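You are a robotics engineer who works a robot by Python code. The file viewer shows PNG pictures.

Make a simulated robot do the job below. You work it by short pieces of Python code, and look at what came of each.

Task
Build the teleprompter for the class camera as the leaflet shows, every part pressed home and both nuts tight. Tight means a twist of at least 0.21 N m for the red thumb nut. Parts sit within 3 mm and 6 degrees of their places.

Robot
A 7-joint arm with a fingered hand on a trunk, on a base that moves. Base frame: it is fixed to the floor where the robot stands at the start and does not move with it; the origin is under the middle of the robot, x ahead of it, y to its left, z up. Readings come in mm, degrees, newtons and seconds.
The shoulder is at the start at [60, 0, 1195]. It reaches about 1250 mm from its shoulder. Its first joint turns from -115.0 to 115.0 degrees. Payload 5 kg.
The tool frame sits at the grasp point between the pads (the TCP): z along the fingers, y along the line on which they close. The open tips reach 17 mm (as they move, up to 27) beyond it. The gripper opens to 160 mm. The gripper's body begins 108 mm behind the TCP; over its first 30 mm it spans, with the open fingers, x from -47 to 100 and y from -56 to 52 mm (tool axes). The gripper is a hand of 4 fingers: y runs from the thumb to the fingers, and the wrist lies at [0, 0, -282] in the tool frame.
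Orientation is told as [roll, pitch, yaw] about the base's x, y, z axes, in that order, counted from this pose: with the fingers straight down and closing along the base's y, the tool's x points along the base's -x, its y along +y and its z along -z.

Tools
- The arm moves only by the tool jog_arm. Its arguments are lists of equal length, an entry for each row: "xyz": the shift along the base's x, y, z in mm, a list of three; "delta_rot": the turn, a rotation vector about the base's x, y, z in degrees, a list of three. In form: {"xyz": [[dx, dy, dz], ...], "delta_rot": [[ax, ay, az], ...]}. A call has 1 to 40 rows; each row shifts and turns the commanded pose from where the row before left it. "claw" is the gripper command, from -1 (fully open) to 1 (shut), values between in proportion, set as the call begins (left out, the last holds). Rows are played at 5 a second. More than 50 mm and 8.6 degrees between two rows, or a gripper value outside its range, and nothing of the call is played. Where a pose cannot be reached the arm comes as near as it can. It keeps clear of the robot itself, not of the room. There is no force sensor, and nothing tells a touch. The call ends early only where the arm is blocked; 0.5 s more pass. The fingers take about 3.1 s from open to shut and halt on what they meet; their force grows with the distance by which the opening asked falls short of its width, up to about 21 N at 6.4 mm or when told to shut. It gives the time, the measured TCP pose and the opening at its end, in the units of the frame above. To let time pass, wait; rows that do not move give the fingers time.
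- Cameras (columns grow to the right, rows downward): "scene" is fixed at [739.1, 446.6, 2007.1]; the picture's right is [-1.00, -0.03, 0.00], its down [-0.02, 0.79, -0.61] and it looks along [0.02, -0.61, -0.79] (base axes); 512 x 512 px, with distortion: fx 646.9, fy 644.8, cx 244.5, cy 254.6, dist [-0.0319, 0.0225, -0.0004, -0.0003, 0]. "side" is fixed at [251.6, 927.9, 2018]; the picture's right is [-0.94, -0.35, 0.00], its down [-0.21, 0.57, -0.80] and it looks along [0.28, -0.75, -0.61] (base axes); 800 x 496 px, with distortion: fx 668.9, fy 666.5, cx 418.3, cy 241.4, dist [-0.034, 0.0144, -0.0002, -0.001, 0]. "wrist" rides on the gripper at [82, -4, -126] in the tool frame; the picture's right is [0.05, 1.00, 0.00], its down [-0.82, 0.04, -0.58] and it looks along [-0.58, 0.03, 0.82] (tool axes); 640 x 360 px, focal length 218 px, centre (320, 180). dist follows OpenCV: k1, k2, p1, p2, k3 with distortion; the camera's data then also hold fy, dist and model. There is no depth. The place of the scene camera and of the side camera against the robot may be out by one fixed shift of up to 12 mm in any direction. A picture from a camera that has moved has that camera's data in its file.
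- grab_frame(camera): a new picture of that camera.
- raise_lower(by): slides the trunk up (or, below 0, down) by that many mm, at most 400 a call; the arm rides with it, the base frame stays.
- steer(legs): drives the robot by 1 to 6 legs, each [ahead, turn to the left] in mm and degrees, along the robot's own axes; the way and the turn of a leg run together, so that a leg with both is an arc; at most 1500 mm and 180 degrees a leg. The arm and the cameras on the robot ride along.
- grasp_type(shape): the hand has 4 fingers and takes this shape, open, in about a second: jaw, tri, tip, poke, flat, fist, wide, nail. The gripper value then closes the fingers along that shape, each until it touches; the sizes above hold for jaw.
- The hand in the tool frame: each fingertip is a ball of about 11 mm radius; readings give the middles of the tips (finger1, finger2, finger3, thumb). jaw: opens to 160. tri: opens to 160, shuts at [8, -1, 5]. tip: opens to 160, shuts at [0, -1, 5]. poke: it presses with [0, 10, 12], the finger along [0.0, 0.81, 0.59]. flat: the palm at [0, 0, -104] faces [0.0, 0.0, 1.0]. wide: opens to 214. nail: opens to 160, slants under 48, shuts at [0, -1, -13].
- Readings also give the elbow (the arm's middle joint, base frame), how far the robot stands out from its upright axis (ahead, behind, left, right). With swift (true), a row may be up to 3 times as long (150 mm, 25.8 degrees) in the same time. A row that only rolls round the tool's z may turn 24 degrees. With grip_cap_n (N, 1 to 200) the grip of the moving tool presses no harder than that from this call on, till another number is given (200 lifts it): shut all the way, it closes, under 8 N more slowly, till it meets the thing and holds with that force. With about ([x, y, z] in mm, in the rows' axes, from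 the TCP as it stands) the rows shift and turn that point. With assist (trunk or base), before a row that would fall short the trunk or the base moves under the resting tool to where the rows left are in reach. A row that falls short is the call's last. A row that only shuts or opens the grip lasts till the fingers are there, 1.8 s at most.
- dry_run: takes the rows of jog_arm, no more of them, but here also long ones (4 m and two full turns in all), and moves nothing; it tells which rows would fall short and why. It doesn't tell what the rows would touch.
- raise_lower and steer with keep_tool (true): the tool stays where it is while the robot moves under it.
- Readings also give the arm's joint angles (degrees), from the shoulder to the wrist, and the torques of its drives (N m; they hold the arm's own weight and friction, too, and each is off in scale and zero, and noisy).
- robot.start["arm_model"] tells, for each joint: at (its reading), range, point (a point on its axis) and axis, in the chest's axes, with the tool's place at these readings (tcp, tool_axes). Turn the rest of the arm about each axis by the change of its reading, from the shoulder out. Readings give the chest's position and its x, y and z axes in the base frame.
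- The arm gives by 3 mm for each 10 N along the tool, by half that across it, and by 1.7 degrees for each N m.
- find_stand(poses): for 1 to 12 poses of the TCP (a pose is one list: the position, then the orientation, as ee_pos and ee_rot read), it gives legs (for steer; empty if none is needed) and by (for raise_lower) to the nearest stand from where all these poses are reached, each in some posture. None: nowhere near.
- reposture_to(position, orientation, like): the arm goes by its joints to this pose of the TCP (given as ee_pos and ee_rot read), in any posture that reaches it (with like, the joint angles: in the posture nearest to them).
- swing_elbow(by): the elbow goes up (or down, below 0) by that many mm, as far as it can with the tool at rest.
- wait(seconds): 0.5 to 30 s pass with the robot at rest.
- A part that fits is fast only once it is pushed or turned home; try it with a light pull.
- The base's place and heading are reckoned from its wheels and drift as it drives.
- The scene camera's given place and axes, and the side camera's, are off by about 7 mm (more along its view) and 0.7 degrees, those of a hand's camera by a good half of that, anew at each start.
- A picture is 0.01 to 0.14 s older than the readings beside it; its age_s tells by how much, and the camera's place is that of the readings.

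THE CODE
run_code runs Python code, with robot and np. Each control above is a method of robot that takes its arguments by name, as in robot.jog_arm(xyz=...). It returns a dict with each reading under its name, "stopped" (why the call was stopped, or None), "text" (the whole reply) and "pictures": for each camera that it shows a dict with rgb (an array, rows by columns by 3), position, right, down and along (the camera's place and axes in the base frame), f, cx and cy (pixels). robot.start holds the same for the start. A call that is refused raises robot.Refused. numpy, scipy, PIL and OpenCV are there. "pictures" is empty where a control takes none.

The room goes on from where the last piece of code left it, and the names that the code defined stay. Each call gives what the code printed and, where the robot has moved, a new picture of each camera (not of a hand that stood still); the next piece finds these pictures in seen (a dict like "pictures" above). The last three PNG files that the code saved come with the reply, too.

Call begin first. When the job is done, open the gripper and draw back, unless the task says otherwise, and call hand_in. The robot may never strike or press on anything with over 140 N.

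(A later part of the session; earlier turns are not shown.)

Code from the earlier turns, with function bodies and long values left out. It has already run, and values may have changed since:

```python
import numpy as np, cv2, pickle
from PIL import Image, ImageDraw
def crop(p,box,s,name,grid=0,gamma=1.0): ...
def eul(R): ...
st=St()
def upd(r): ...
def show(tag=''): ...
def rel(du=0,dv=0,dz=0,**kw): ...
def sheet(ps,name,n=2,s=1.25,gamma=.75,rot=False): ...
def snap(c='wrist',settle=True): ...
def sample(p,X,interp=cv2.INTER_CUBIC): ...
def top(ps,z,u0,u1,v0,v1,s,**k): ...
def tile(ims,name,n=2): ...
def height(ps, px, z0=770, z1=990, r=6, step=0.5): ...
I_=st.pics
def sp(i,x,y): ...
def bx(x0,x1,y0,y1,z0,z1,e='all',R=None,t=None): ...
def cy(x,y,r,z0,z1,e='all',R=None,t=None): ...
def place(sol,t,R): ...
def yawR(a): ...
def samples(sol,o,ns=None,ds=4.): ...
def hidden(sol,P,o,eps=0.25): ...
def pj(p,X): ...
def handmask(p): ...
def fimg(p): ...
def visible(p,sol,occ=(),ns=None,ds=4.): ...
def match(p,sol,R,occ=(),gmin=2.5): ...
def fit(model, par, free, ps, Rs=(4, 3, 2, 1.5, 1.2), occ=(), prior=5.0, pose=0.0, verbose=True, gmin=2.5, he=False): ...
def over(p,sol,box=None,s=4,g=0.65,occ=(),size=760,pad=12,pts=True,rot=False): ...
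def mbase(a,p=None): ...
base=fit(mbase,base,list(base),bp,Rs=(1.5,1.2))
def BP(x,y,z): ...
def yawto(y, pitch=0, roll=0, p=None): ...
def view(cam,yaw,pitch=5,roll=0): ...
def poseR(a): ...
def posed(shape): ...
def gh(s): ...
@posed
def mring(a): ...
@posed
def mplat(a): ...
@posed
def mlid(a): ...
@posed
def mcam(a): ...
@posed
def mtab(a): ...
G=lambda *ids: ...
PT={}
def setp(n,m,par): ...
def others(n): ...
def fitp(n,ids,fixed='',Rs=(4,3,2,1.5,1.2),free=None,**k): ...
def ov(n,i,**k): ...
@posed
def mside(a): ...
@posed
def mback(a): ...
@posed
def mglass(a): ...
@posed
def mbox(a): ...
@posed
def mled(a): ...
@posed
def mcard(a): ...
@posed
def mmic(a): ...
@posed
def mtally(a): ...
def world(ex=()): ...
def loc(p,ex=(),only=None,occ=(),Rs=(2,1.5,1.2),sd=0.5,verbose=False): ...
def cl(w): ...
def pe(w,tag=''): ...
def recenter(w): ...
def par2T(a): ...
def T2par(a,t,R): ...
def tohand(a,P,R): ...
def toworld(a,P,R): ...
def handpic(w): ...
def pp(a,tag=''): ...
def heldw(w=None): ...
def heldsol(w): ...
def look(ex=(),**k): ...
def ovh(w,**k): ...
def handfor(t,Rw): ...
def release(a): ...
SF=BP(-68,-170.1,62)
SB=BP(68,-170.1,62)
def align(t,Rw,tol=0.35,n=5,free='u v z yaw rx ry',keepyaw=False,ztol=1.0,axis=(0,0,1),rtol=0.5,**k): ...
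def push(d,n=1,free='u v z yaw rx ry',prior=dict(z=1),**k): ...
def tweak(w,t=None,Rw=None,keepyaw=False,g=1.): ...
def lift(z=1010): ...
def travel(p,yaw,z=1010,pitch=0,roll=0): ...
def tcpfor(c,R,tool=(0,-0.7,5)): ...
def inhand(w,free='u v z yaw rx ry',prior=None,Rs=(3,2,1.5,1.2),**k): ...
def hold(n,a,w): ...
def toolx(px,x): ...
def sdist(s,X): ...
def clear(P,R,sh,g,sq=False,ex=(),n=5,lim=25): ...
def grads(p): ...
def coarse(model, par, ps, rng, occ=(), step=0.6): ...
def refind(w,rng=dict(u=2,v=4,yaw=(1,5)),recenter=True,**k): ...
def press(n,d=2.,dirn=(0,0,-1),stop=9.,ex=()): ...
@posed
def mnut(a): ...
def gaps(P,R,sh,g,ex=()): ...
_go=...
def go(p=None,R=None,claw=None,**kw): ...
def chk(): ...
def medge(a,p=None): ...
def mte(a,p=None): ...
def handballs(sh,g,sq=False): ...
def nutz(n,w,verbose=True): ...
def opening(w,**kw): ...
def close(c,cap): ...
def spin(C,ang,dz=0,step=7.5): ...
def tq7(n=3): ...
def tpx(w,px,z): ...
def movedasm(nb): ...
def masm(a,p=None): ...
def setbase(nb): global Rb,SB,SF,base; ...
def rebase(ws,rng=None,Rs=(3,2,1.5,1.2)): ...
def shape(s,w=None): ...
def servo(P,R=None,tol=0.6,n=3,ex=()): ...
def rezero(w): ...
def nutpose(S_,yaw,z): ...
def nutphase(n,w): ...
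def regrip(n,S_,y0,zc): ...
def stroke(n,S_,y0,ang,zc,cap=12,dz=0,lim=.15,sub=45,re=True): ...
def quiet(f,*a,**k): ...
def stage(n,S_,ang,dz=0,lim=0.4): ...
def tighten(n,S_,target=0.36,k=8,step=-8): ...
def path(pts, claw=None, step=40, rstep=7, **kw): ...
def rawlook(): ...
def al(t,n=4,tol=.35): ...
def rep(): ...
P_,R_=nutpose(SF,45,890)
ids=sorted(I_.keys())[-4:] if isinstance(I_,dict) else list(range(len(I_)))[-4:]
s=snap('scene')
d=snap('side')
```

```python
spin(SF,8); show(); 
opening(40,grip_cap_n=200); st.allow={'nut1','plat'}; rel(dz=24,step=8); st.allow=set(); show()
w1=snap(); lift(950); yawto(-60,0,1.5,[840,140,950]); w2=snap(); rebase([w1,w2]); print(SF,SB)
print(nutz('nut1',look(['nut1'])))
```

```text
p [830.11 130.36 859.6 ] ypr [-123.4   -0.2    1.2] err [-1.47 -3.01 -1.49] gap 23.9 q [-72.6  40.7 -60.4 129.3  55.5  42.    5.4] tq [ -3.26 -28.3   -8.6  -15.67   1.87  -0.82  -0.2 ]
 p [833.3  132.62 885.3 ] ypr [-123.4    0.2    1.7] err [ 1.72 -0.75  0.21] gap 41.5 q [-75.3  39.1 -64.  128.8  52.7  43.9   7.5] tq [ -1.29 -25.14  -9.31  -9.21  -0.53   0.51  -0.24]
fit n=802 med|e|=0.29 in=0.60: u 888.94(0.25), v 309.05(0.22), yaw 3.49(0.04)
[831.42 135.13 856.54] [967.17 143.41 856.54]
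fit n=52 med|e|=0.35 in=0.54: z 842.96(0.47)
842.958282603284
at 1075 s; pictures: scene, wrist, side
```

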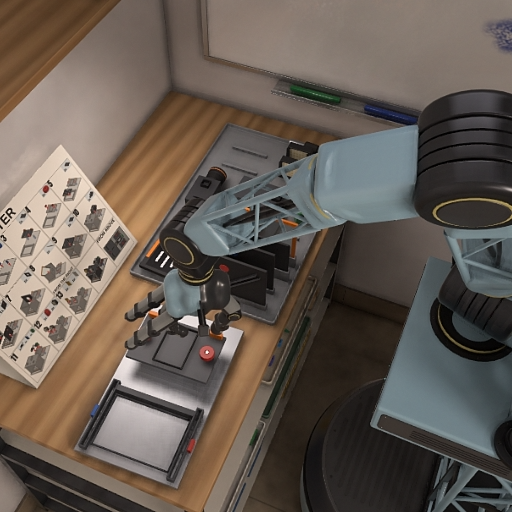

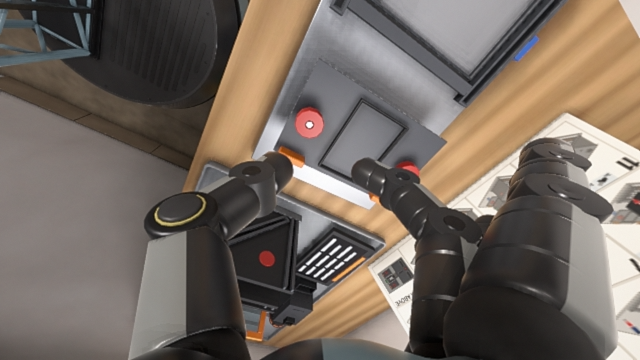

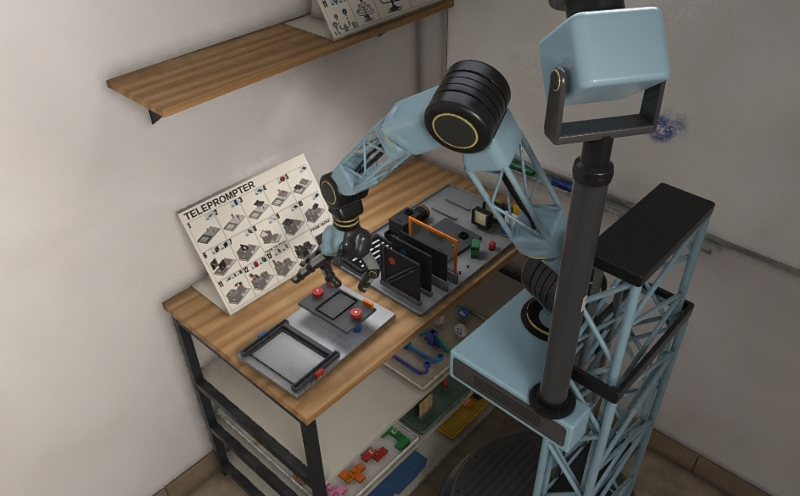

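```python
PT['nut1'].update(u=SF[0],v=SF[1],z=844)
P_,R_=nutpose(SF,45,890); yawto(45+base['yaw'],0,1.5,[P_[0],P_[1],930]); go([P_[0],P_[1],868],step=20)
for k in range(3):
    ok=quiet(stroke,'nut1',SF,45,-135,856.0,dz=0,lim=.14); print(ok,st.tips[[0,2]].ravel())
    if not ok: break
```

```text
nut z 843.69 q [ -42.5   26.3  -23.6  128.3   23.7   30.1 -139. ]
grip 26.6 [  0.4  20.7   5.4   0.4 -24.9   3.5] [830.93 135.41 860.73]
3 tq -0.07 Pz 860.6 off [-0.07 -0.89 -0.39] gap 25.6 nut z 843.96 read-P [-0.02  0.23 -0.28] [-27.2  -10.16] [ 0.4 -0.4] phase 21.1
-42 tq -0.01 Pz 860.6 off [-0.28 -1.34 -0.38] gap 25.0 nut z 843.46 read-P [ 0.77  1.22 -0.08] [-27.63 -10.89] [ 0.4 -0.4] phase 6.0
-87 tq -0.06 Pz 860.6 off [-1.04 -1.47 -0.37] gap 24.7 nut z 843.11 read-P [-1.15  1.1   0.71] [-27.63 -10.24] [ 0.2 -0.4] phase 20.9
True [ 30.1  94.9   4.5 -30.   95.1   4.2]
nut z 843.93 q [ -42.7   26.5  -24.1  128.2   24.5   30.3 -139.9]
grip 24.5 [  0.7  21.3   6.5   0.4 -23.3   3.4] [831.12 135.62 860.42]
3 tq -0.09 Pz 860.2 off [-0.18 -1.34 -0.79] gap 23.7 nut z 843.45 read-P [0.28 0.15 0.3 ] [-27.51  -9.1 ] [ 0.7 -0.1] phase 7.4
-42 tq 0.03 Pz 861.1 off [-0.71 -1.94  0.08] gap 23.2 nut z 843.32 read-P [0.5  1.06 0.43] [-28.1  -11.85] [ 0.6 -0.1] phase 22.1
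-87 tq 0.01 Pz 860.1 off [-1.87 -2.35 -0.91] gap 23.3 nut z 843.01 read-P [-0.47  0.81  1.22] [-27.77 -12.04] [0.6 0.4] phase 8.6
True [ 29.4  95.    4.6 -29.3  94.    4. ]
nut z 843.07 q [ -43.9   26.8  -25.3  127.9   24.4   30.8 -139.3]
grip 25.2 [  0.6  21.5   6.2  -0.2 -24.4   4. ] [831.29 134.78 859.99]
3 tq -0.11 Pz 859.7 off [ 0.62 -0.72 -0.69] gap 24.7 nut z 842.16 read-P [-0.3   1.38  0.29] [-28.93 -12.28] [ 0.4 -0.2] phase 25.3
-42 tq -0.11 Pz 860.2 off [ 0.22 -1.07 -0.15] gap 24.5 nut z 842.81 read-P [-1.03  1.79 -0.05] [-28.81 -12.27] [0.4 0. ] phase 9.3
-87 tq -0.03 Pz 859.6 off [-0.33 -1.44 -0.75] gap 24.1 nut z 842.31 read-P [0.19 1.29 1.05] [-28.42 -11.71] [0.4 0. ] phase 25.2
True [ 29.7  94.7   3.3 -29.8 102.2   2.9]
at 1142 s; pictures: scene, wrist, side
```

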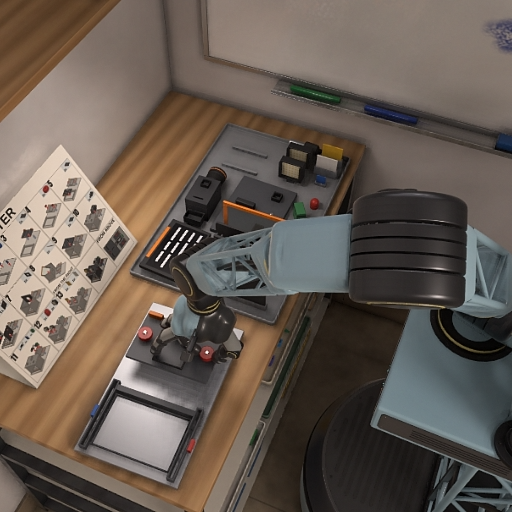

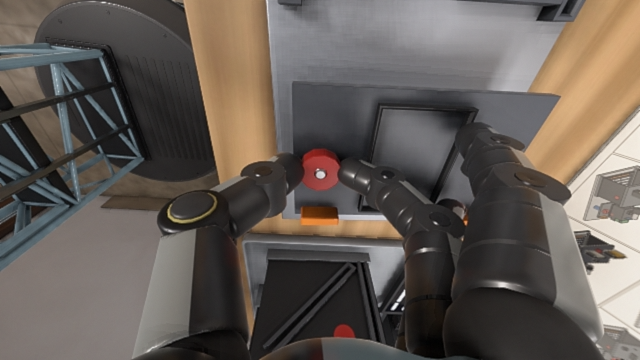

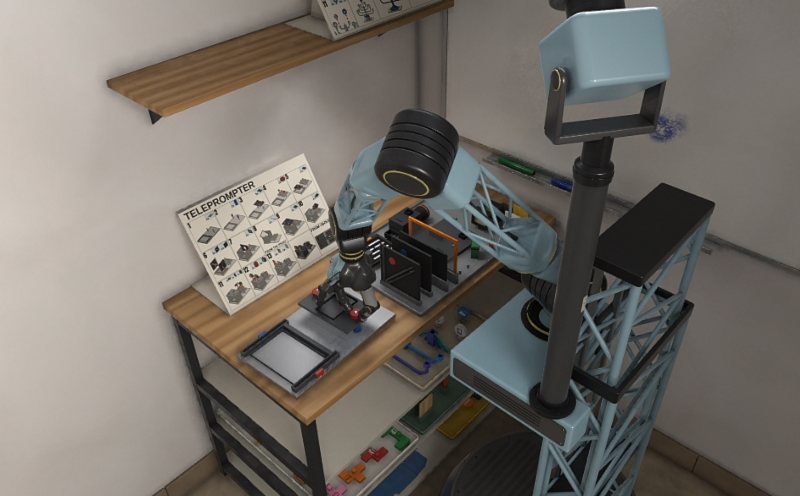

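```python
for k in range(4):
    ok=quiet(stroke,'nut1',SF,45,-135,856.2,dz=0,lim=.12); print(ok,st.tips[[0,2]].ravel())
    if not ok: break
```

```text
nut z 843.43 q [ -45.    26.9  -26.5  128.    25.3   31.2 -140.2]
grip 24.3 [  0.3  21.    5.5   0.9 -23.    3.9] [830.84 135.46 861.07]
3 tq -0.06 Pz 860.7 off [ 0.16 -1.65 -0.79] gap 23.7 nut z 842.55 read-P [-0.48  0.26  0.13] [-27.14 -10.88] [0.3 0.1] phase 12.0
-42 tq -0.07 Pz 861.0 off [-0.12 -1.97 -0.43] gap 23.6 nut z 842.57 read-P [-0.86  1.73  0.57] [-27.16 -11.23] [-0.5  0.1] phase 26.1
-87 tq 0.01 Pz 860.5 off [-1.32 -1.91 -0.92] gap 23.3 nut z 841.78 read-P [0.16 0.64 0.16] [-28.1  -11.04] [-0.5  0.1] phase 12.0
True [ 30.5  94.8   5.5 -30.5  99.6   3.1]
nut z 842.15 q [ -45.1   26.9  -26.5  128.1   25.7   30.8 -140.4]
grip 25.4 [  0.3  21.    4.7   0.6 -24.7   3.9] [830.97 135.47 860.61]
3 tq 0.01 Pz 860.2 off [-0.54 -0.76 -0.77] gap 24.9 nut z 842.11 read-P [-0.53  0.61 -0.38] [-27.43 -11.17] [1.  0.6] phase 26.0
-42 tq -0.08 Pz 861.1 off [-1.42 -1.22  0.13] gap 24.7 nut z 841.91 read-P [-0.07  2.06  0.82] [-28.97 -12.92] [0.4 0.1] phase 12.5
-87 tq -0.03 Pz 860.4 off [-2.98 -1.2  -0.58] gap 24.3 nut z 842.09 read-P [-0.13  1.59 -1.28] [-28.26 -12.98] [-0.3  0.1] phase 26.4
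False [ 29.8  95.3   4.7 -30.   94.2   4.3]
at 1188 s; pictures: scene, wrist, side
```

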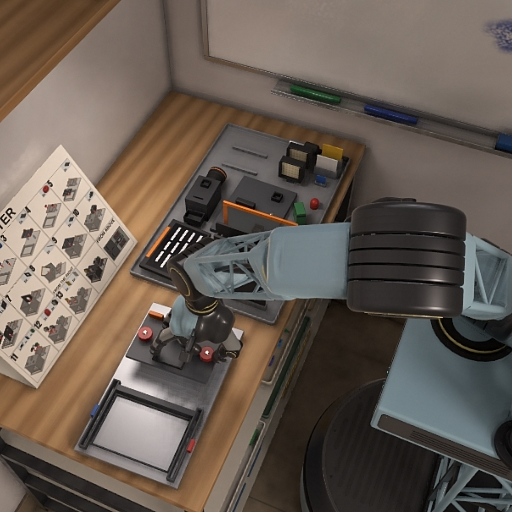

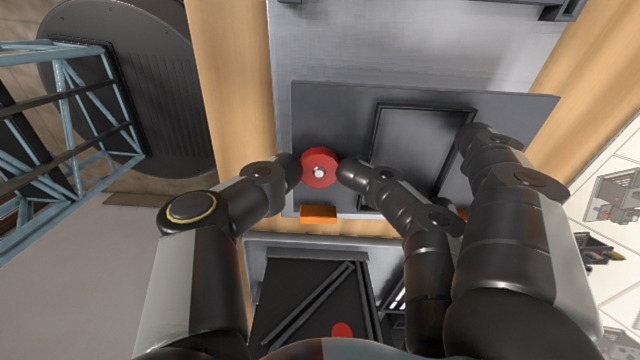

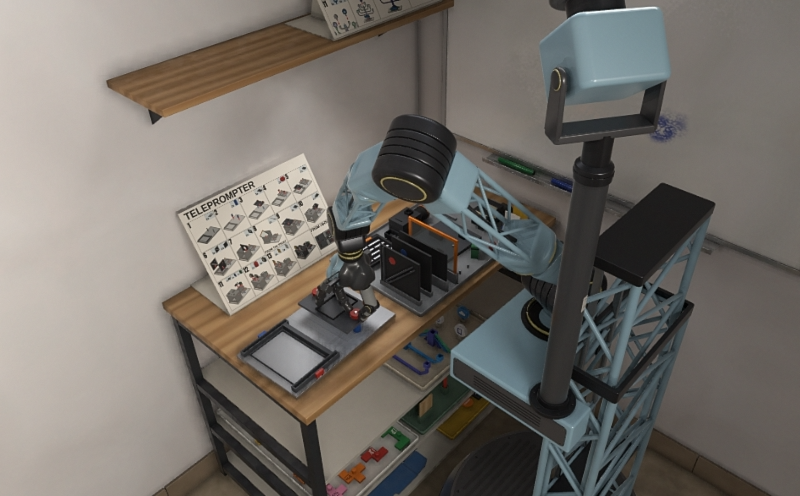

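```python
def stage(n,S_,ang,dz=0,lim=0.4):
    spin(S_,ang,dz); t=tq7(2)+0.21; w=look([n]); off=w['P']-st.cp-st.off
    print('%.0f tq %.2f Pz %.1f off'%(st.yaw,t,w['P'][2]),off,'gap',st.gap,'nut z %.2f'%nutz(n,w,False),'read-P',w['tp']-w['P'],st.tq[[1,3]],st.tips[[1,3],0],'phase %.1f'%nutphase(n,w)[0])
    ok=t<lim and np.linalg.norm(off)<3.8 and abs(st.gap-st.g0)<4
    if ok and np.linalg.norm(off[:2])>1.2:
        d=-off*[.6,.6,0]; _go(st.cp+d,step=3); st.off=st.off-d
    return ok
for k in range(4):
    ok=quiet(stroke,'nut1',SF,45,-135,856.0,dz=0,lim=.12); print(ok,st.tips[[0,2]].ravel())
    if not ok: break
```

```text
nut z 841.89 q [ -44.9   26.8  -26.7  128.2   26.4   30.9 -141.5]
grip 24.9 [ -0.2  21.1   5.9   0.1 -24.2   3.2] [830.79 135.4  860.65]
3 tq -0.02 Pz 860.1 off [-0.19 -0.31 -0.86] gap 25.0 nut z 841.14 read-P [-0.45  1.32 -0.2 ] [-27.32 -10.75] [0. 0.] phase 13.9
-42 tq 0.00 Pz 860.8 off [-0.69 -1.14 -0.13] gap 24.9 nut z 841.33 read-P [0.3  1.26 0.37] [-27.83 -11.82] [0. 0.] phase 26.9
-87 tq -0.05 Pz 860.8 off [-1.63 -0.55 -0.18] gap 24.0 nut z 841.95 read-P [0.75 0.69 0.62] [-28.01 -12.82] [0. 0.] phase 13.3
True [ 29.9 102.7   2.5 -30.1 103.6   1.5]
nut z 841.64 q [ -46.3   27.2  -28.1  128.    27.5   31.5 -142.3]
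grip 23.8 [  0.2  20.4   5.6  -0.9 -24.6   3.4] [830.86 136.29 861.01]
3 tq -0.03 Pz 861.4 off [-0.09 -0.76  0.16] gap 23.3 nut z 840.74 read-P [-0.4   0.37 -0.09] [-27.94  -9.83] [ 0.7 -0.9] phase 25.4
-42 tq -0.05 Pz 861.5 off [-0.69 -1.81  0.3 ] gap 23.3 nut z 840.92 read-P [-0.44  0.54 -1.13] [-27.44 -11.08] [-0.7  0.4] phase 12.8
-87 tq -0.01 Pz 861.6 off [-1.46 -0.82  0.32] gap 22.9 nut z 840.72 read-P [-0.43  0.75  0.24] [-28.16 -12.03] [-0.7  0.4] phase 27.5
True [ 29.4  94.9   5.7 -30.1  95.4   5. ]
nut z 841.24 q [ -45.5   27.   -27.3  128.3   27.3   30.9 -142.5]
grip 24.9 [  0.   20.8   5.8   0.3 -24.5   4.5] [830.95 135.8  861.32]
3 tq 0.09 Pz 861.3 off [-0.29 -0.92 -0.07] gap 23.2 nut z 840.41 read-P [0.34 0.98 1.07] [-27.58 -10.6 ] [ 0.  -0.2] phase 16.3
-42 tq 0.25 Pz 861.8 off [-0.68 -2.23  0.4 ] gap 23.2 nut z 840.28 read-P [-0.17  0.79 -0.3 ] [-26.37 -11.79] [0. 0.] phase 6.0
False [ 30.1  95.2   4.7 -30.2  95.1   4.2]
at 1254 s; pictures: scene, wrist, side
```

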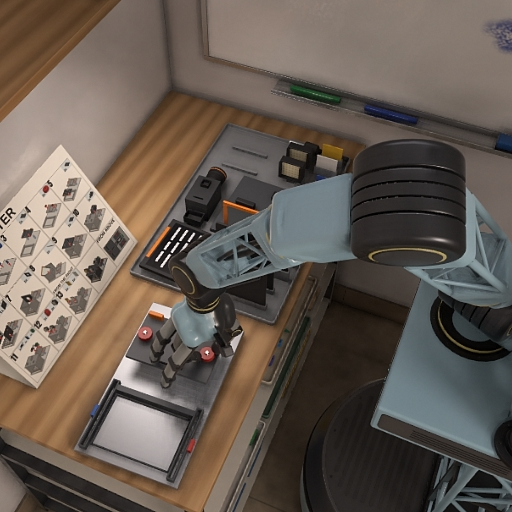

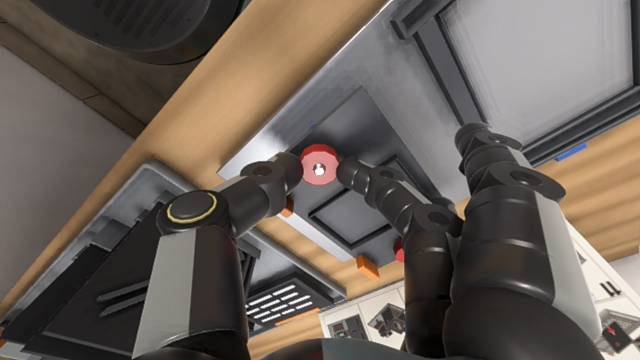

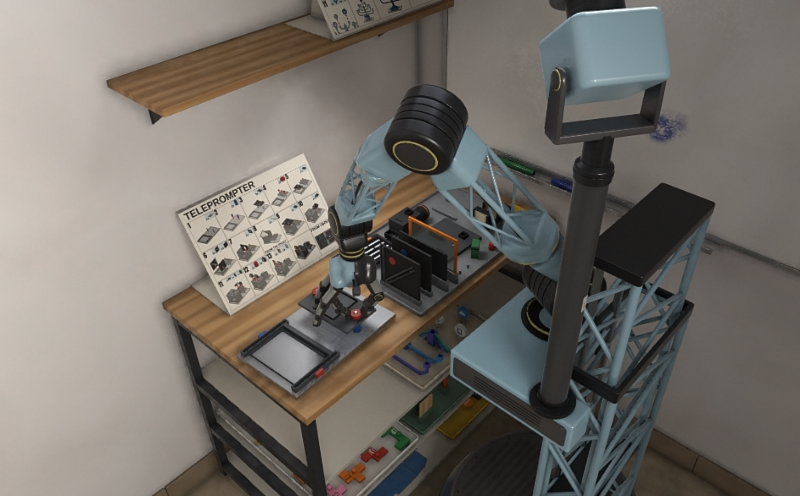

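```python
w=look(['nut1']); st.off=w['P']-st.cp
w=tighten('nut1',SF,k=6,step=-8)
```

```text
grip 24.1 [  0.5  18.8   6.1  -0.3 -24.7   2.6] 0.235
-50 tq 0.31 Pz 861.8 off [-0.54 -0.45  0.17] gap 24.0 yaw seen/read -48.8 -48.9 [-26.55 -11.84] [  0.5  18.8   6.1  -0.3 -24.7   2.6] phase 0.5
-58 tq 0.29 Pz 862.4 off [-0.94 -0.12  0.76] gap 24.0 yaw seen/read -56.8 -56.9 [-26.67 -11.21] [  0.5  18.8   6.1  -0.3 -24.7   2.6] phase 23.4
-66 tq 0.21 Pz 862.5 off [-0.55  0.24  0.88] gap 24.1 yaw seen/read -65.1 -65.1 [-26.1  -10.98] [ -0.2  20.2   6.3   0.1 -26.    4. ] phase 16.3
-74 tq 0.13 Pz 862.8 off [-0.42 -1.39  1.13] gap 23.9 yaw seen/read -73.2 -73.3 [-26.89 -11.65] [ -0.2  20.2   6.3   0.1 -26.    4. ] phase 15.6
-82 tq 0.05 Pz 863.0 off [-1.18 -0.74  1.33] gap 23.6 yaw seen/read -81.4 -81.5 [-26.86 -12.49] [ -0.2  20.2   6.3   0.1 -26.    4. ] phase 15.5
-90 tq 0.01 Pz 863.4 off [-1.37  0.86  1.75] gap 23.0 yaw seen/read -89.3 -89.2 [-26.5  -11.65] [ -0.3  19.3   6.3   0.1 -26.    4. ] phase 17.3
at 1277 s; pictures: scene, wrist, side
```

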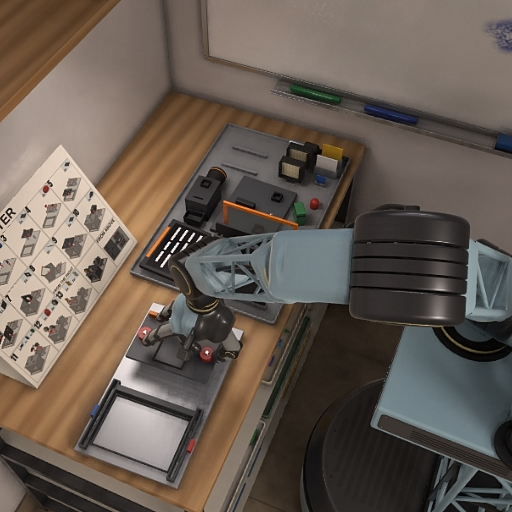

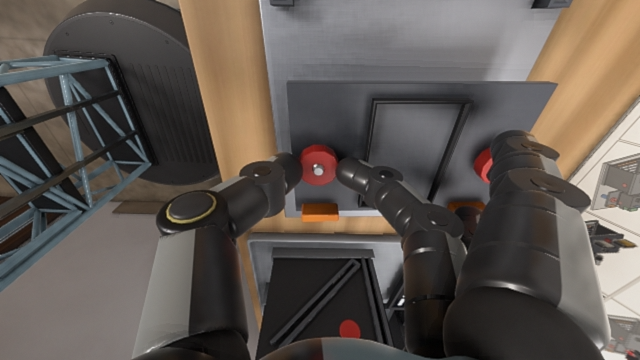

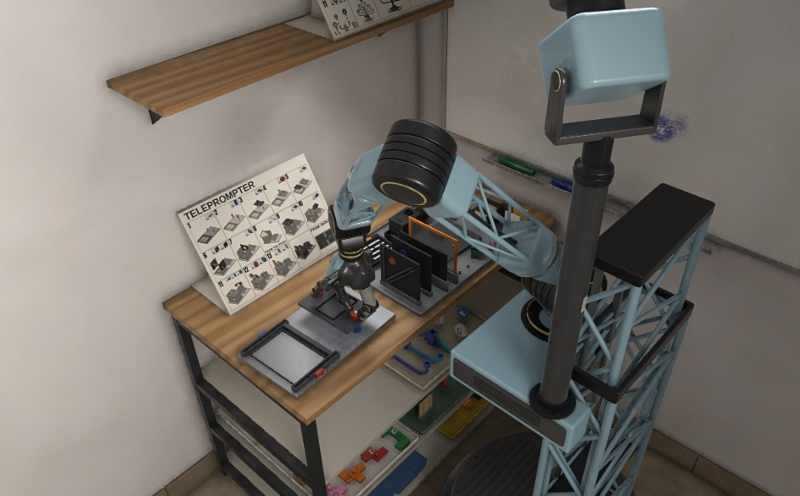

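```python
w=quiet(regrip,'nut1',SF,40,854.9); pe(w); print(nutphase('nut1',w))
close(19,12); go(st.cp+[0,0,-1.],step=3); w=look(['nut1']); st.off=w['P']-st.cp; pe(w); print(tq7(4)+.21)
w=tighten('nut1',SF,k=4,step=-7)
```

```text
nut z 841.15 q [ -47.3   27.4  -29.4  128.4   29.3   31.  -139. ]
 514 P [830.6  135.85 859.79] ypr [43.32 -0.24  1.58] P-cp [1.99 0.58 0.03] read-P [ 0.31 -0.53 -0.29] gap 41.2
(np.float64(18.1), np.float64(0.05))
 515 P [830.81 135.56 859.61] ypr [43.31 -0.26  1.51] P-cp [2.2  0.29 0.86] read-P [ 0.4  -0.44 -0.31] gap 25.6
-0.06300000000000003
grip 25.1 [  0.1  20.8   5.1   0.3 -24.5   3. ] -0.06800000000000003
36 tq 0.17 Pz 859.4 off [ 0.38 -0.34 -0.18] gap 24.9 yaw seen/read 36.8 36.7 [-25.94  -8.2 ] [  0.1  20.8   5.1   0.3 -24.5   3. ] phase 17.9
29 tq 0.23 Pz 859.3 off [ 0.07 -0.59 -0.33] gap 24.9 yaw seen/read 29.9 29.9 [-25.85  -7.56] [  0.1  20.8   5.1   0.3 -24.5   3. ] phase 13.6
22 tq 0.23 Pz 859.3 off [ 0.4  -0.8  -0.35] gap 24.8 yaw seen/read 22.8 22.8 [-25.62  -7.68] [  0.1  20.8   5.1   0.3 -24.5   3. ] phase 5.2
15 tq 0.23 Pz 859.3 off [ 0.33 -1.28 -0.35] gap 24.5 yaw seen/read 15.8 15.7 [-26.4  -8. ] [  0.4  20.6   6.1   0.3 -24.5   3. ] phase 1.6
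at 1308 s; pictures: scene, wrist, side
```

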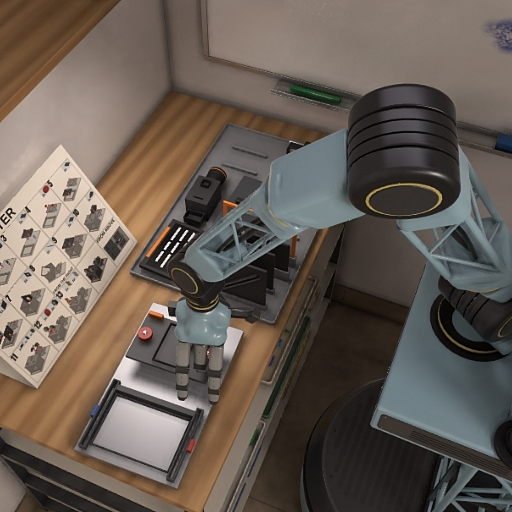

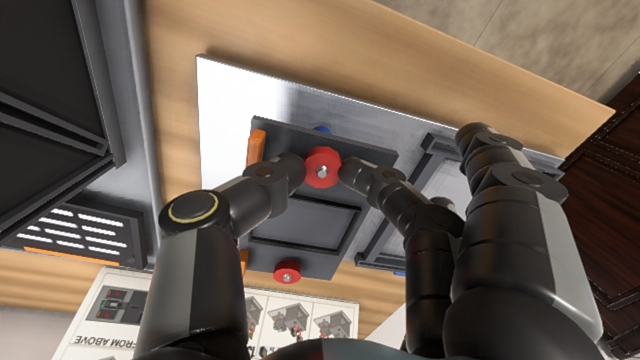

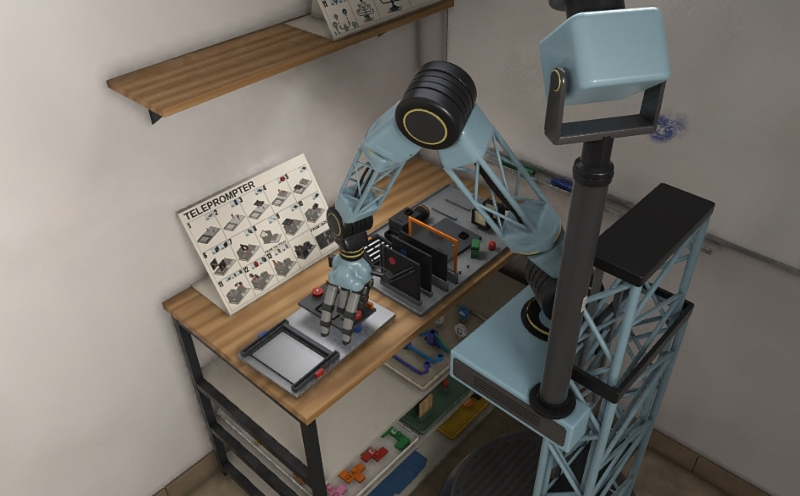

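```python
i0=w['id']
w=tighten('nut1',SF,k=4,step=-7,target=.33)
def nuttop(n,w,s=10,r=20):
    a=PT[n]; g=np.arange(-r,r,1/s); X=np.stack([a['u']-g[:,None]+0*g[None],a['v']-g[None]+0*g[:,None],np.full((len(g),len(g)),a['z']+12.9)],-1)
    im=sample(w,X).astype(np.uint8); im=np.clip(255*(im/np.percentile(im,99))**.7,0,255).astype(np.uint8); I=Image.fromarray(im); ImageDraw.Draw(I).text((2,2),str(w['id']),fill='yellow'); return I
from PIL import Image,ImageDraw
PT['nut1']['z']=840.2
tile([nuttop('nut1',I_[i],s=7) for i in range(514,w['id']+1)],'a.png',n=5)
```

```text
grip 24.5 [  0.4  20.6   6.1   0.3 -24.5   3. ] 0.172
8 tq 0.37 Pz 859.9 off [-0.03 -1.89  0.31] gap 24.6 yaw seen/read 9.3 9.3 [-26.46  -8.04] [  0.4  20.6   6.1   0.3 -24.5   3. ] phase 27.9
at 1314 s; pictures: scene, wrist, side, a.png
```

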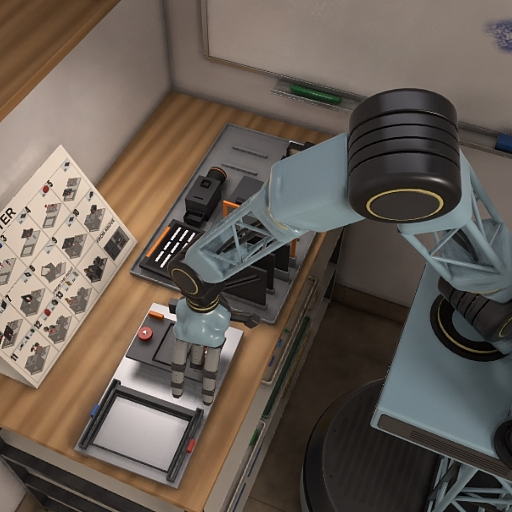

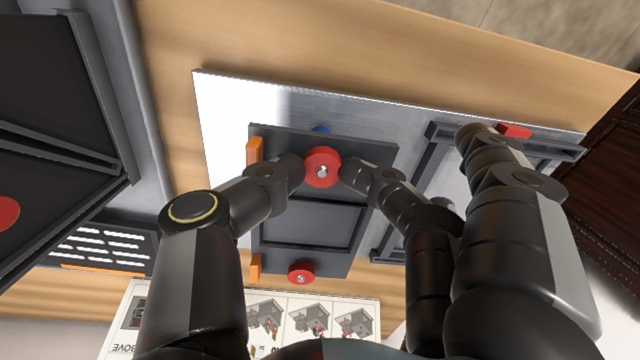

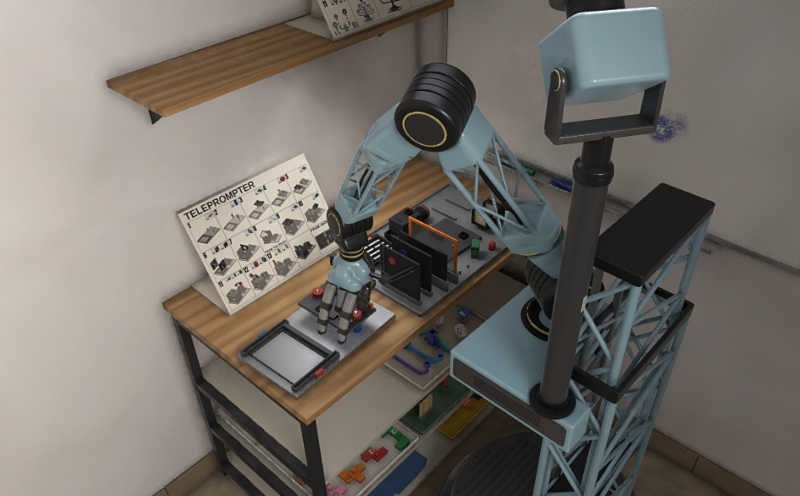

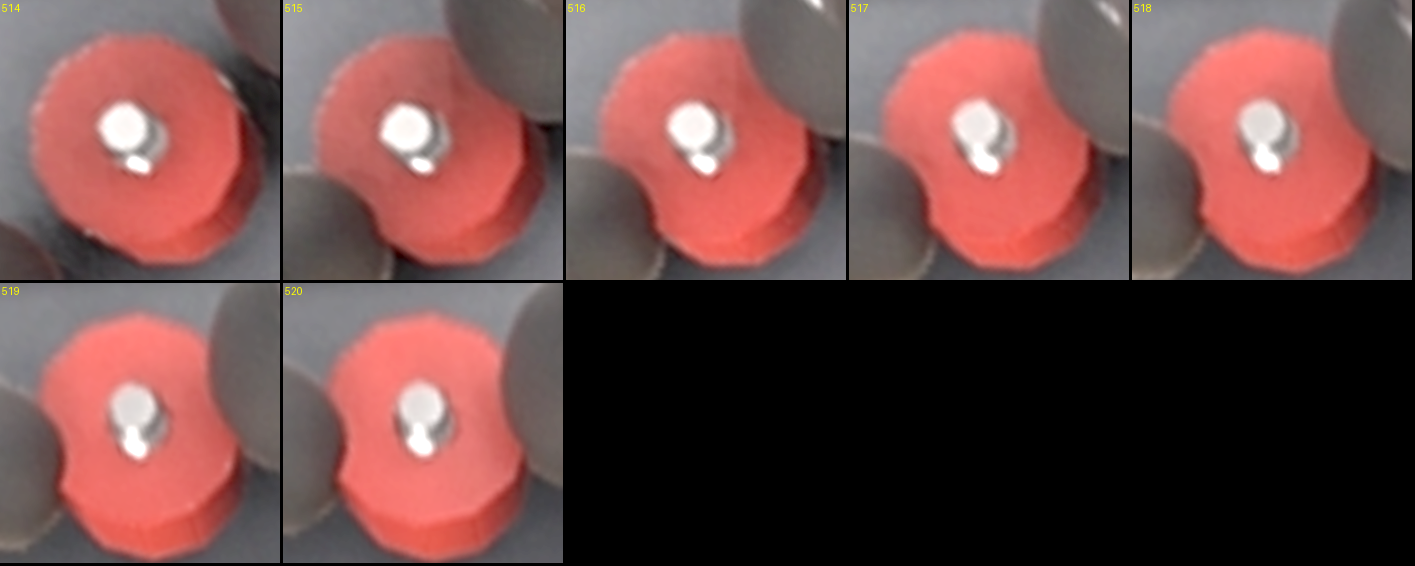

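```python
spin(SF,2); opening(33,grip_cap_n=200); st.allow={'nut1','plat'}; rel(dz=26,step=8); st.allow=set()
opening(40); w=look(['nut1']); print(nutz('nut1',w)); wa=w
P_,R_=nutpose(SB,40,890); yawto(40+base['yaw'],0,1.5,[P_[0],P_[1],900]); go([P_[0],P_[1],868],step=20)
PT['nut2'].update(u=SB[0],v=SB[1],z=840.5)
w=quiet(regrip,'nut2',SB,40,854.9); pe(w); print(nutphase('nut2',w)); i0=w['id']
close(19,12); go(st.cp+[0,0,-1.],step=3); w=look(['nut2']); st.off=w['P']-st.cp; pe(w); print(tq7(4)+.21)
w=tighten('nut2',SB,k=4,step=-5,target=.3)
PT['nut2']['z']=840.2
tile([nuttop('nut2',I_[i],s=7) for i in range(i0,w['id']+1)],'a.png',n=5)
```

```text
fit n=49 med|e|=0.33 in=0.59: z 841.22(0.32)
841.2201136020302
nut z 840.10 q [ -41.5   37.8  -29.9  109.    29.1   41.6 -140.1]
 527 P [966.56 145.06 859.8 ] ypr [43.69  0.1   1.24] P-cp [1.98 0.29 0.18] read-P [ 1.43  0.13 -0.3 ] gap 40.2
(np.float64(27.8), np.float64(0.06))
 528 P [966.67 145.13 859.33] ypr [43.78  0.07  1.34] P-cp [2.09 0.36 0.71] read-P [-0.25 -0.58  0.87] gap 20.4
0.0
grip 20.3 [ -0.6  17.4   5.2   0.  -23.    2.8] -0.06800000000000003
38 tq -0.04 Pz 858.9 off [ 0.21 -0.54 -0.42] gap 20.0 yaw seen/read 38.8 38.8 [-31.38  -9.28] [  0.1  17.2   5.9   0.2 -20.8   3. ] phase 16.9
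33 tq -0.03 Pz 859.7 off [-0.48 -0.47  0.36] gap 20.2 yaw seen/read 33.6 33.5 [-29.69  -8.44] [ -0.5  16.9   5.6   0.8 -22.5   3.9] phase 15.1
28 tq 0.01 Pz 859.3 off [-0.53 -1.29 -0.  ] gap 18.9 yaw seen/read 28.4 28.4 [-30.2   -9.35] [  0.9  16.6   6.6   0.1 -22.3   4. ] phase 11.5
23 tq -0.00 Pz 859.9 off [-0.31 -0.89  0.59] gap 19.5 yaw seen/read 23.8 23.8 [-30.05  -8.75] [ -0.8  18.    5.3   0.  -21.7   3.9] phase 3.5
at 1351 s; pictures: scene, wrist, side, a.png
```

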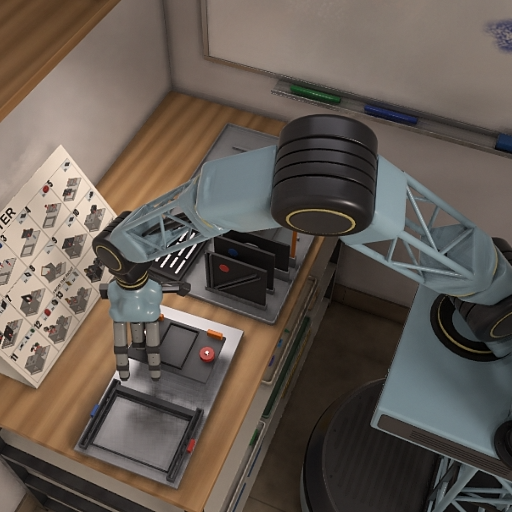

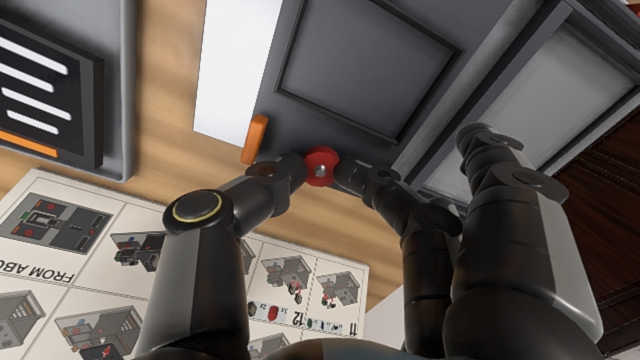

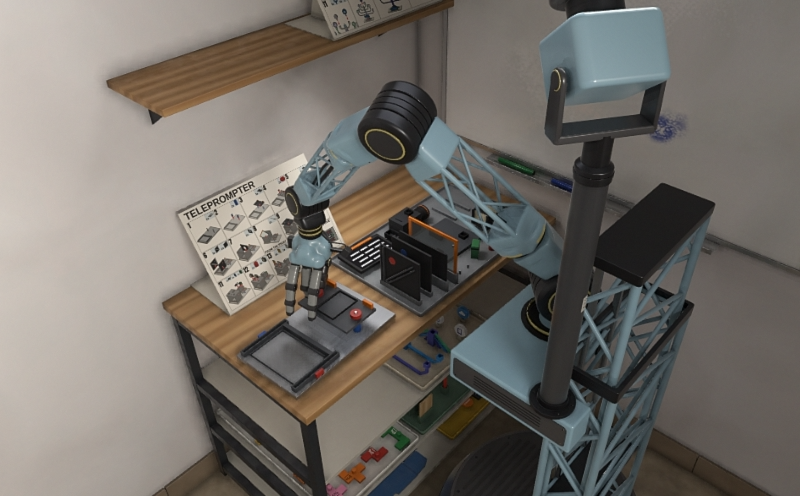

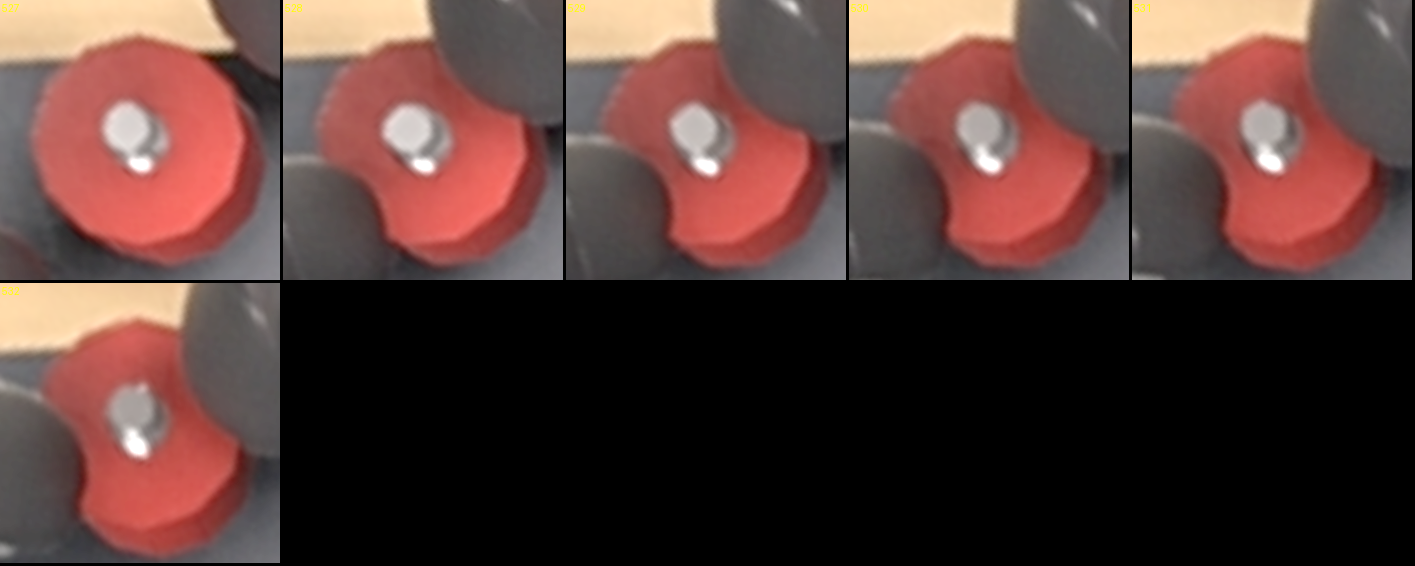

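```python
def cr(i,box=(280,130,365,205),s=6,g=.65):
    w=I_[i] if isinstance(i,int) else i
    im=w['rgb'][box[1]:box[3],box[0]:box[2]].astype(float); im=np.clip(255*(im/max(60,np.percentile(im,99.5)))**g,0,255).astype(np.uint8)
    I=Image.fromarray(im).resize((int(im.shape[1]*s),int(im.shape[0]*s)),Image.BICUBIC); ImageDraw.Draw(I).text((2,2),str(w['id'])+' '+str(list(box)),fill='yellow'); return I
tile([cr(i) for i in (514,515,520,527,528,532)],'a.png',n=3)
for i in (514,515,520,527,528,532): print(i,I_[i]['P'],I_[i]['tp'])
```

```text
514 [830.6  135.85 859.79] [830.91 135.32 859.5 ]
515 [830.81 135.56 859.61] [831.21 135.12 859.3 ]
520 [831.36 135.26 859.92] [830.8  135.06 860.9 ]
527 [966.56 145.06 859.8 ] [968.   145.19 859.5 ]
528 [966.67 145.13 859.33] [966.42 144.55 860.2 ]
532 [966.98 145.04 859.92] [966.99 145.54 860.8 ]
at 1351 s; pictures: a.png
```

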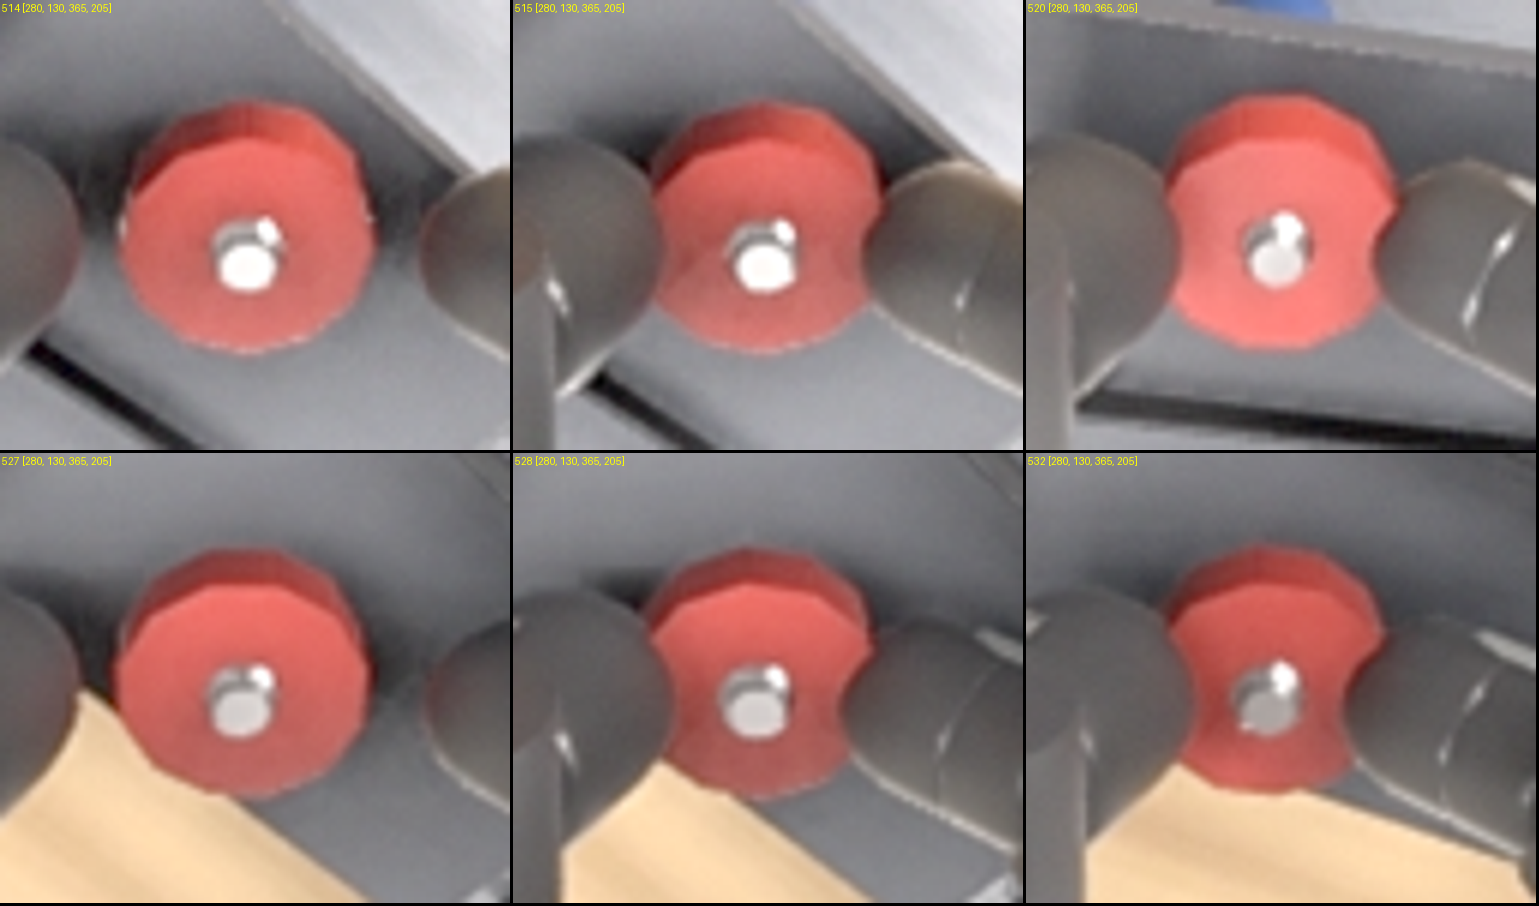

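```python
for i in range(3): upd(robot.wait(seconds=.5)); print(st.gap,st.tips[[1,3]].ravel(),st.tq)
opening(34,grip_cap_n=200); w=look(['nut2']); print(nutphase('nut2',w),nutphase('nut2',I_[527]),nutphase('nut2',I_[528]))
tile([nuttop('nut2',I_[i],s=12) for i in (527,528,w['id'])],'a.png',n=3)
```

```text
19.5 [ -0.8  18.    5.3   0.  -21.7   3.9] [ -3.14 -29.58  -2.82  -8.34   0.32   0.91  -0.22]
19.6 [ -0.8  18.    5.3   0.  -21.7   3.9] [ -3.63 -31.35  -3.9   -8.39   0.25   1.07  -0.1 ]
19.8 [ -0.8  18.    5.3   0.1 -22.4   4.3] [ -2.99 -30.92  -3.83  -9.48   0.05   0.92  -0.16]
(np.float64(1.4), np.float64(0.05)) (np.float64(27.7), np.float64(0.06)) (np.float64(20.4), np.float64(0.06))
at 1355 s; pictures: scene, wrist, side, a.png
```

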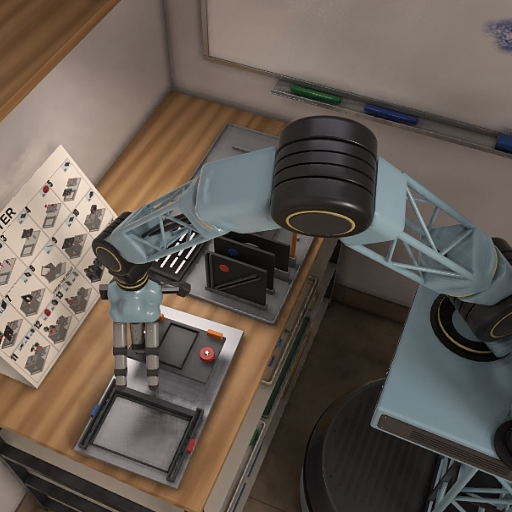

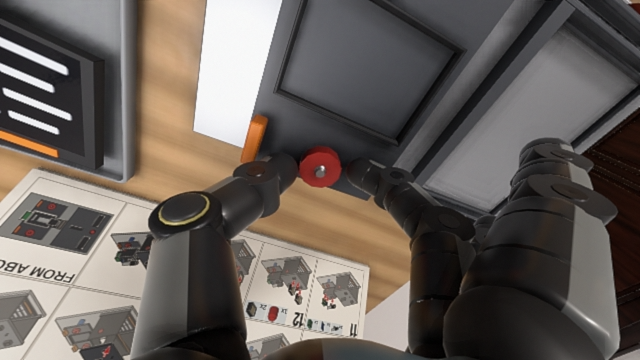

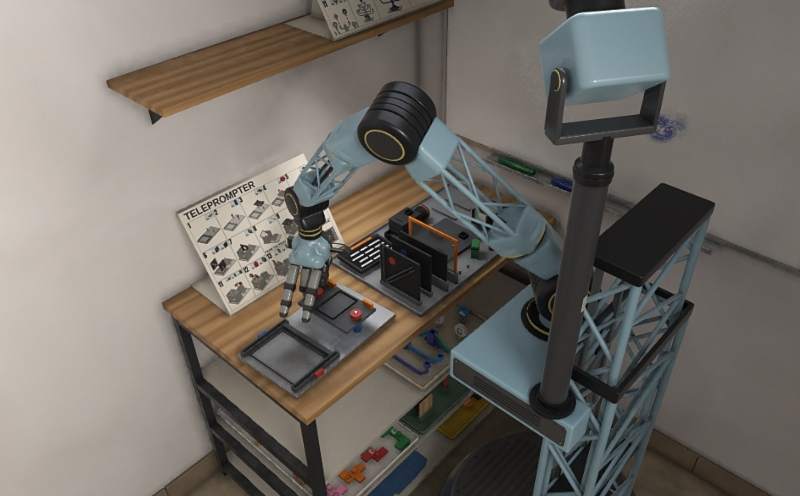

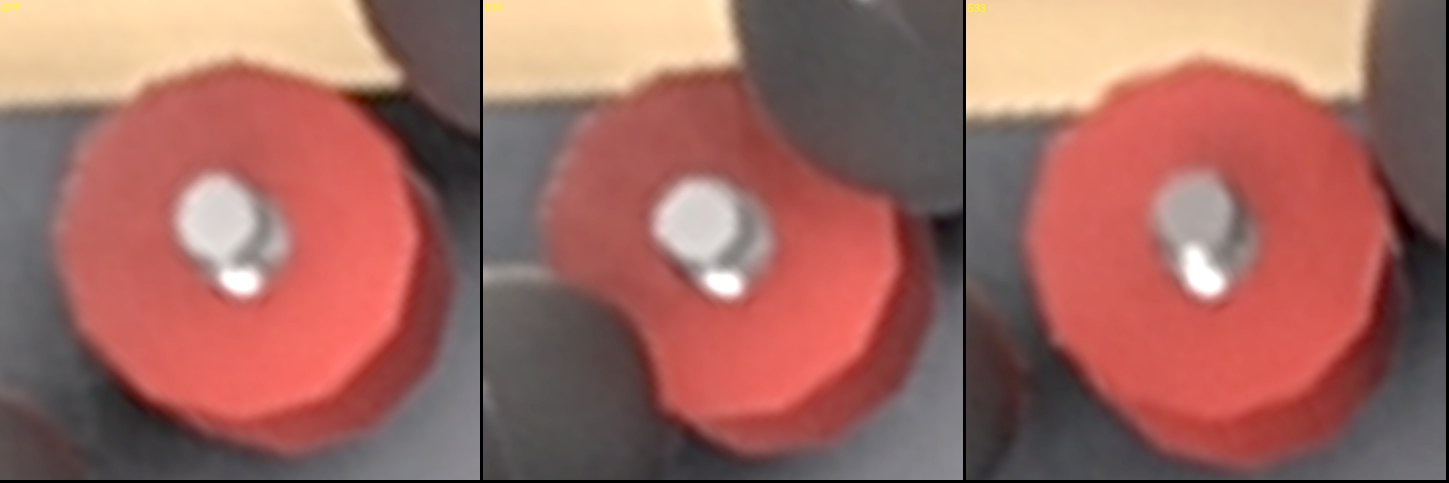

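```python
def stroke(n,S_,y0,ang,zc,cap=12,dz=0,lim=.15,sub=45,re=True):
    if re: w=regrip(n,S_,y0,zc)
    close(19,cap); w=look([n]); print('grip',st.gap,st.tips[[1,3]].ravel(),w['P'],'phase',nutphase(n,w)[0]); assert np.linalg.norm(w['P']-st.cp-st.off)<2.5 and 18<st.gap<28.5,(w['P']-st.cp-st.off,st.gap)
    k=int(round(abs(ang)/sub))
    for i in range(k):
        if not stage(n,S_,ang/k,dz/k,lim): return False
    return True
st.allow={'nut2','plat'}; rel(dz=12,step=8); st.allow=set()
ok=quiet(stroke,'nut2',SB,45,-120,855.6,dz=0,lim=.12,sub=20); print(ok,st.tips[[0,2]].ravel())
```

```text
nut z 840.39 q [ -40.2   37.4  -28.5  109.    28.2   41.2 -144.3]
grip 26.5 [ -0.6  23.    6.1   0.4 -24.7   4.2] [967.14 143.79 860.2 ] phase 2.5
28 tq 0.07 Pz 861.1 off [ 0.76 -0.73  0.69] gap 25.3 nut z 840.69 read-P [0.66 0.59 1.2 ] [-32.97  -9.65] [0.8 0.2] phase 0.8
8 tq 0.33 Pz 862.6 off [ 0.77 -0.72  2.15] gap 25.1 nut z 840.54 read-P [-0.61  0.92  0.14] [-31.34  -8.76] [-0.1  0.2] phase 28.7
False [ 29.9  98.4   3.7 -28.8  98.2   4.2]
at 1371 s; pictures: scene, wrist, side
```

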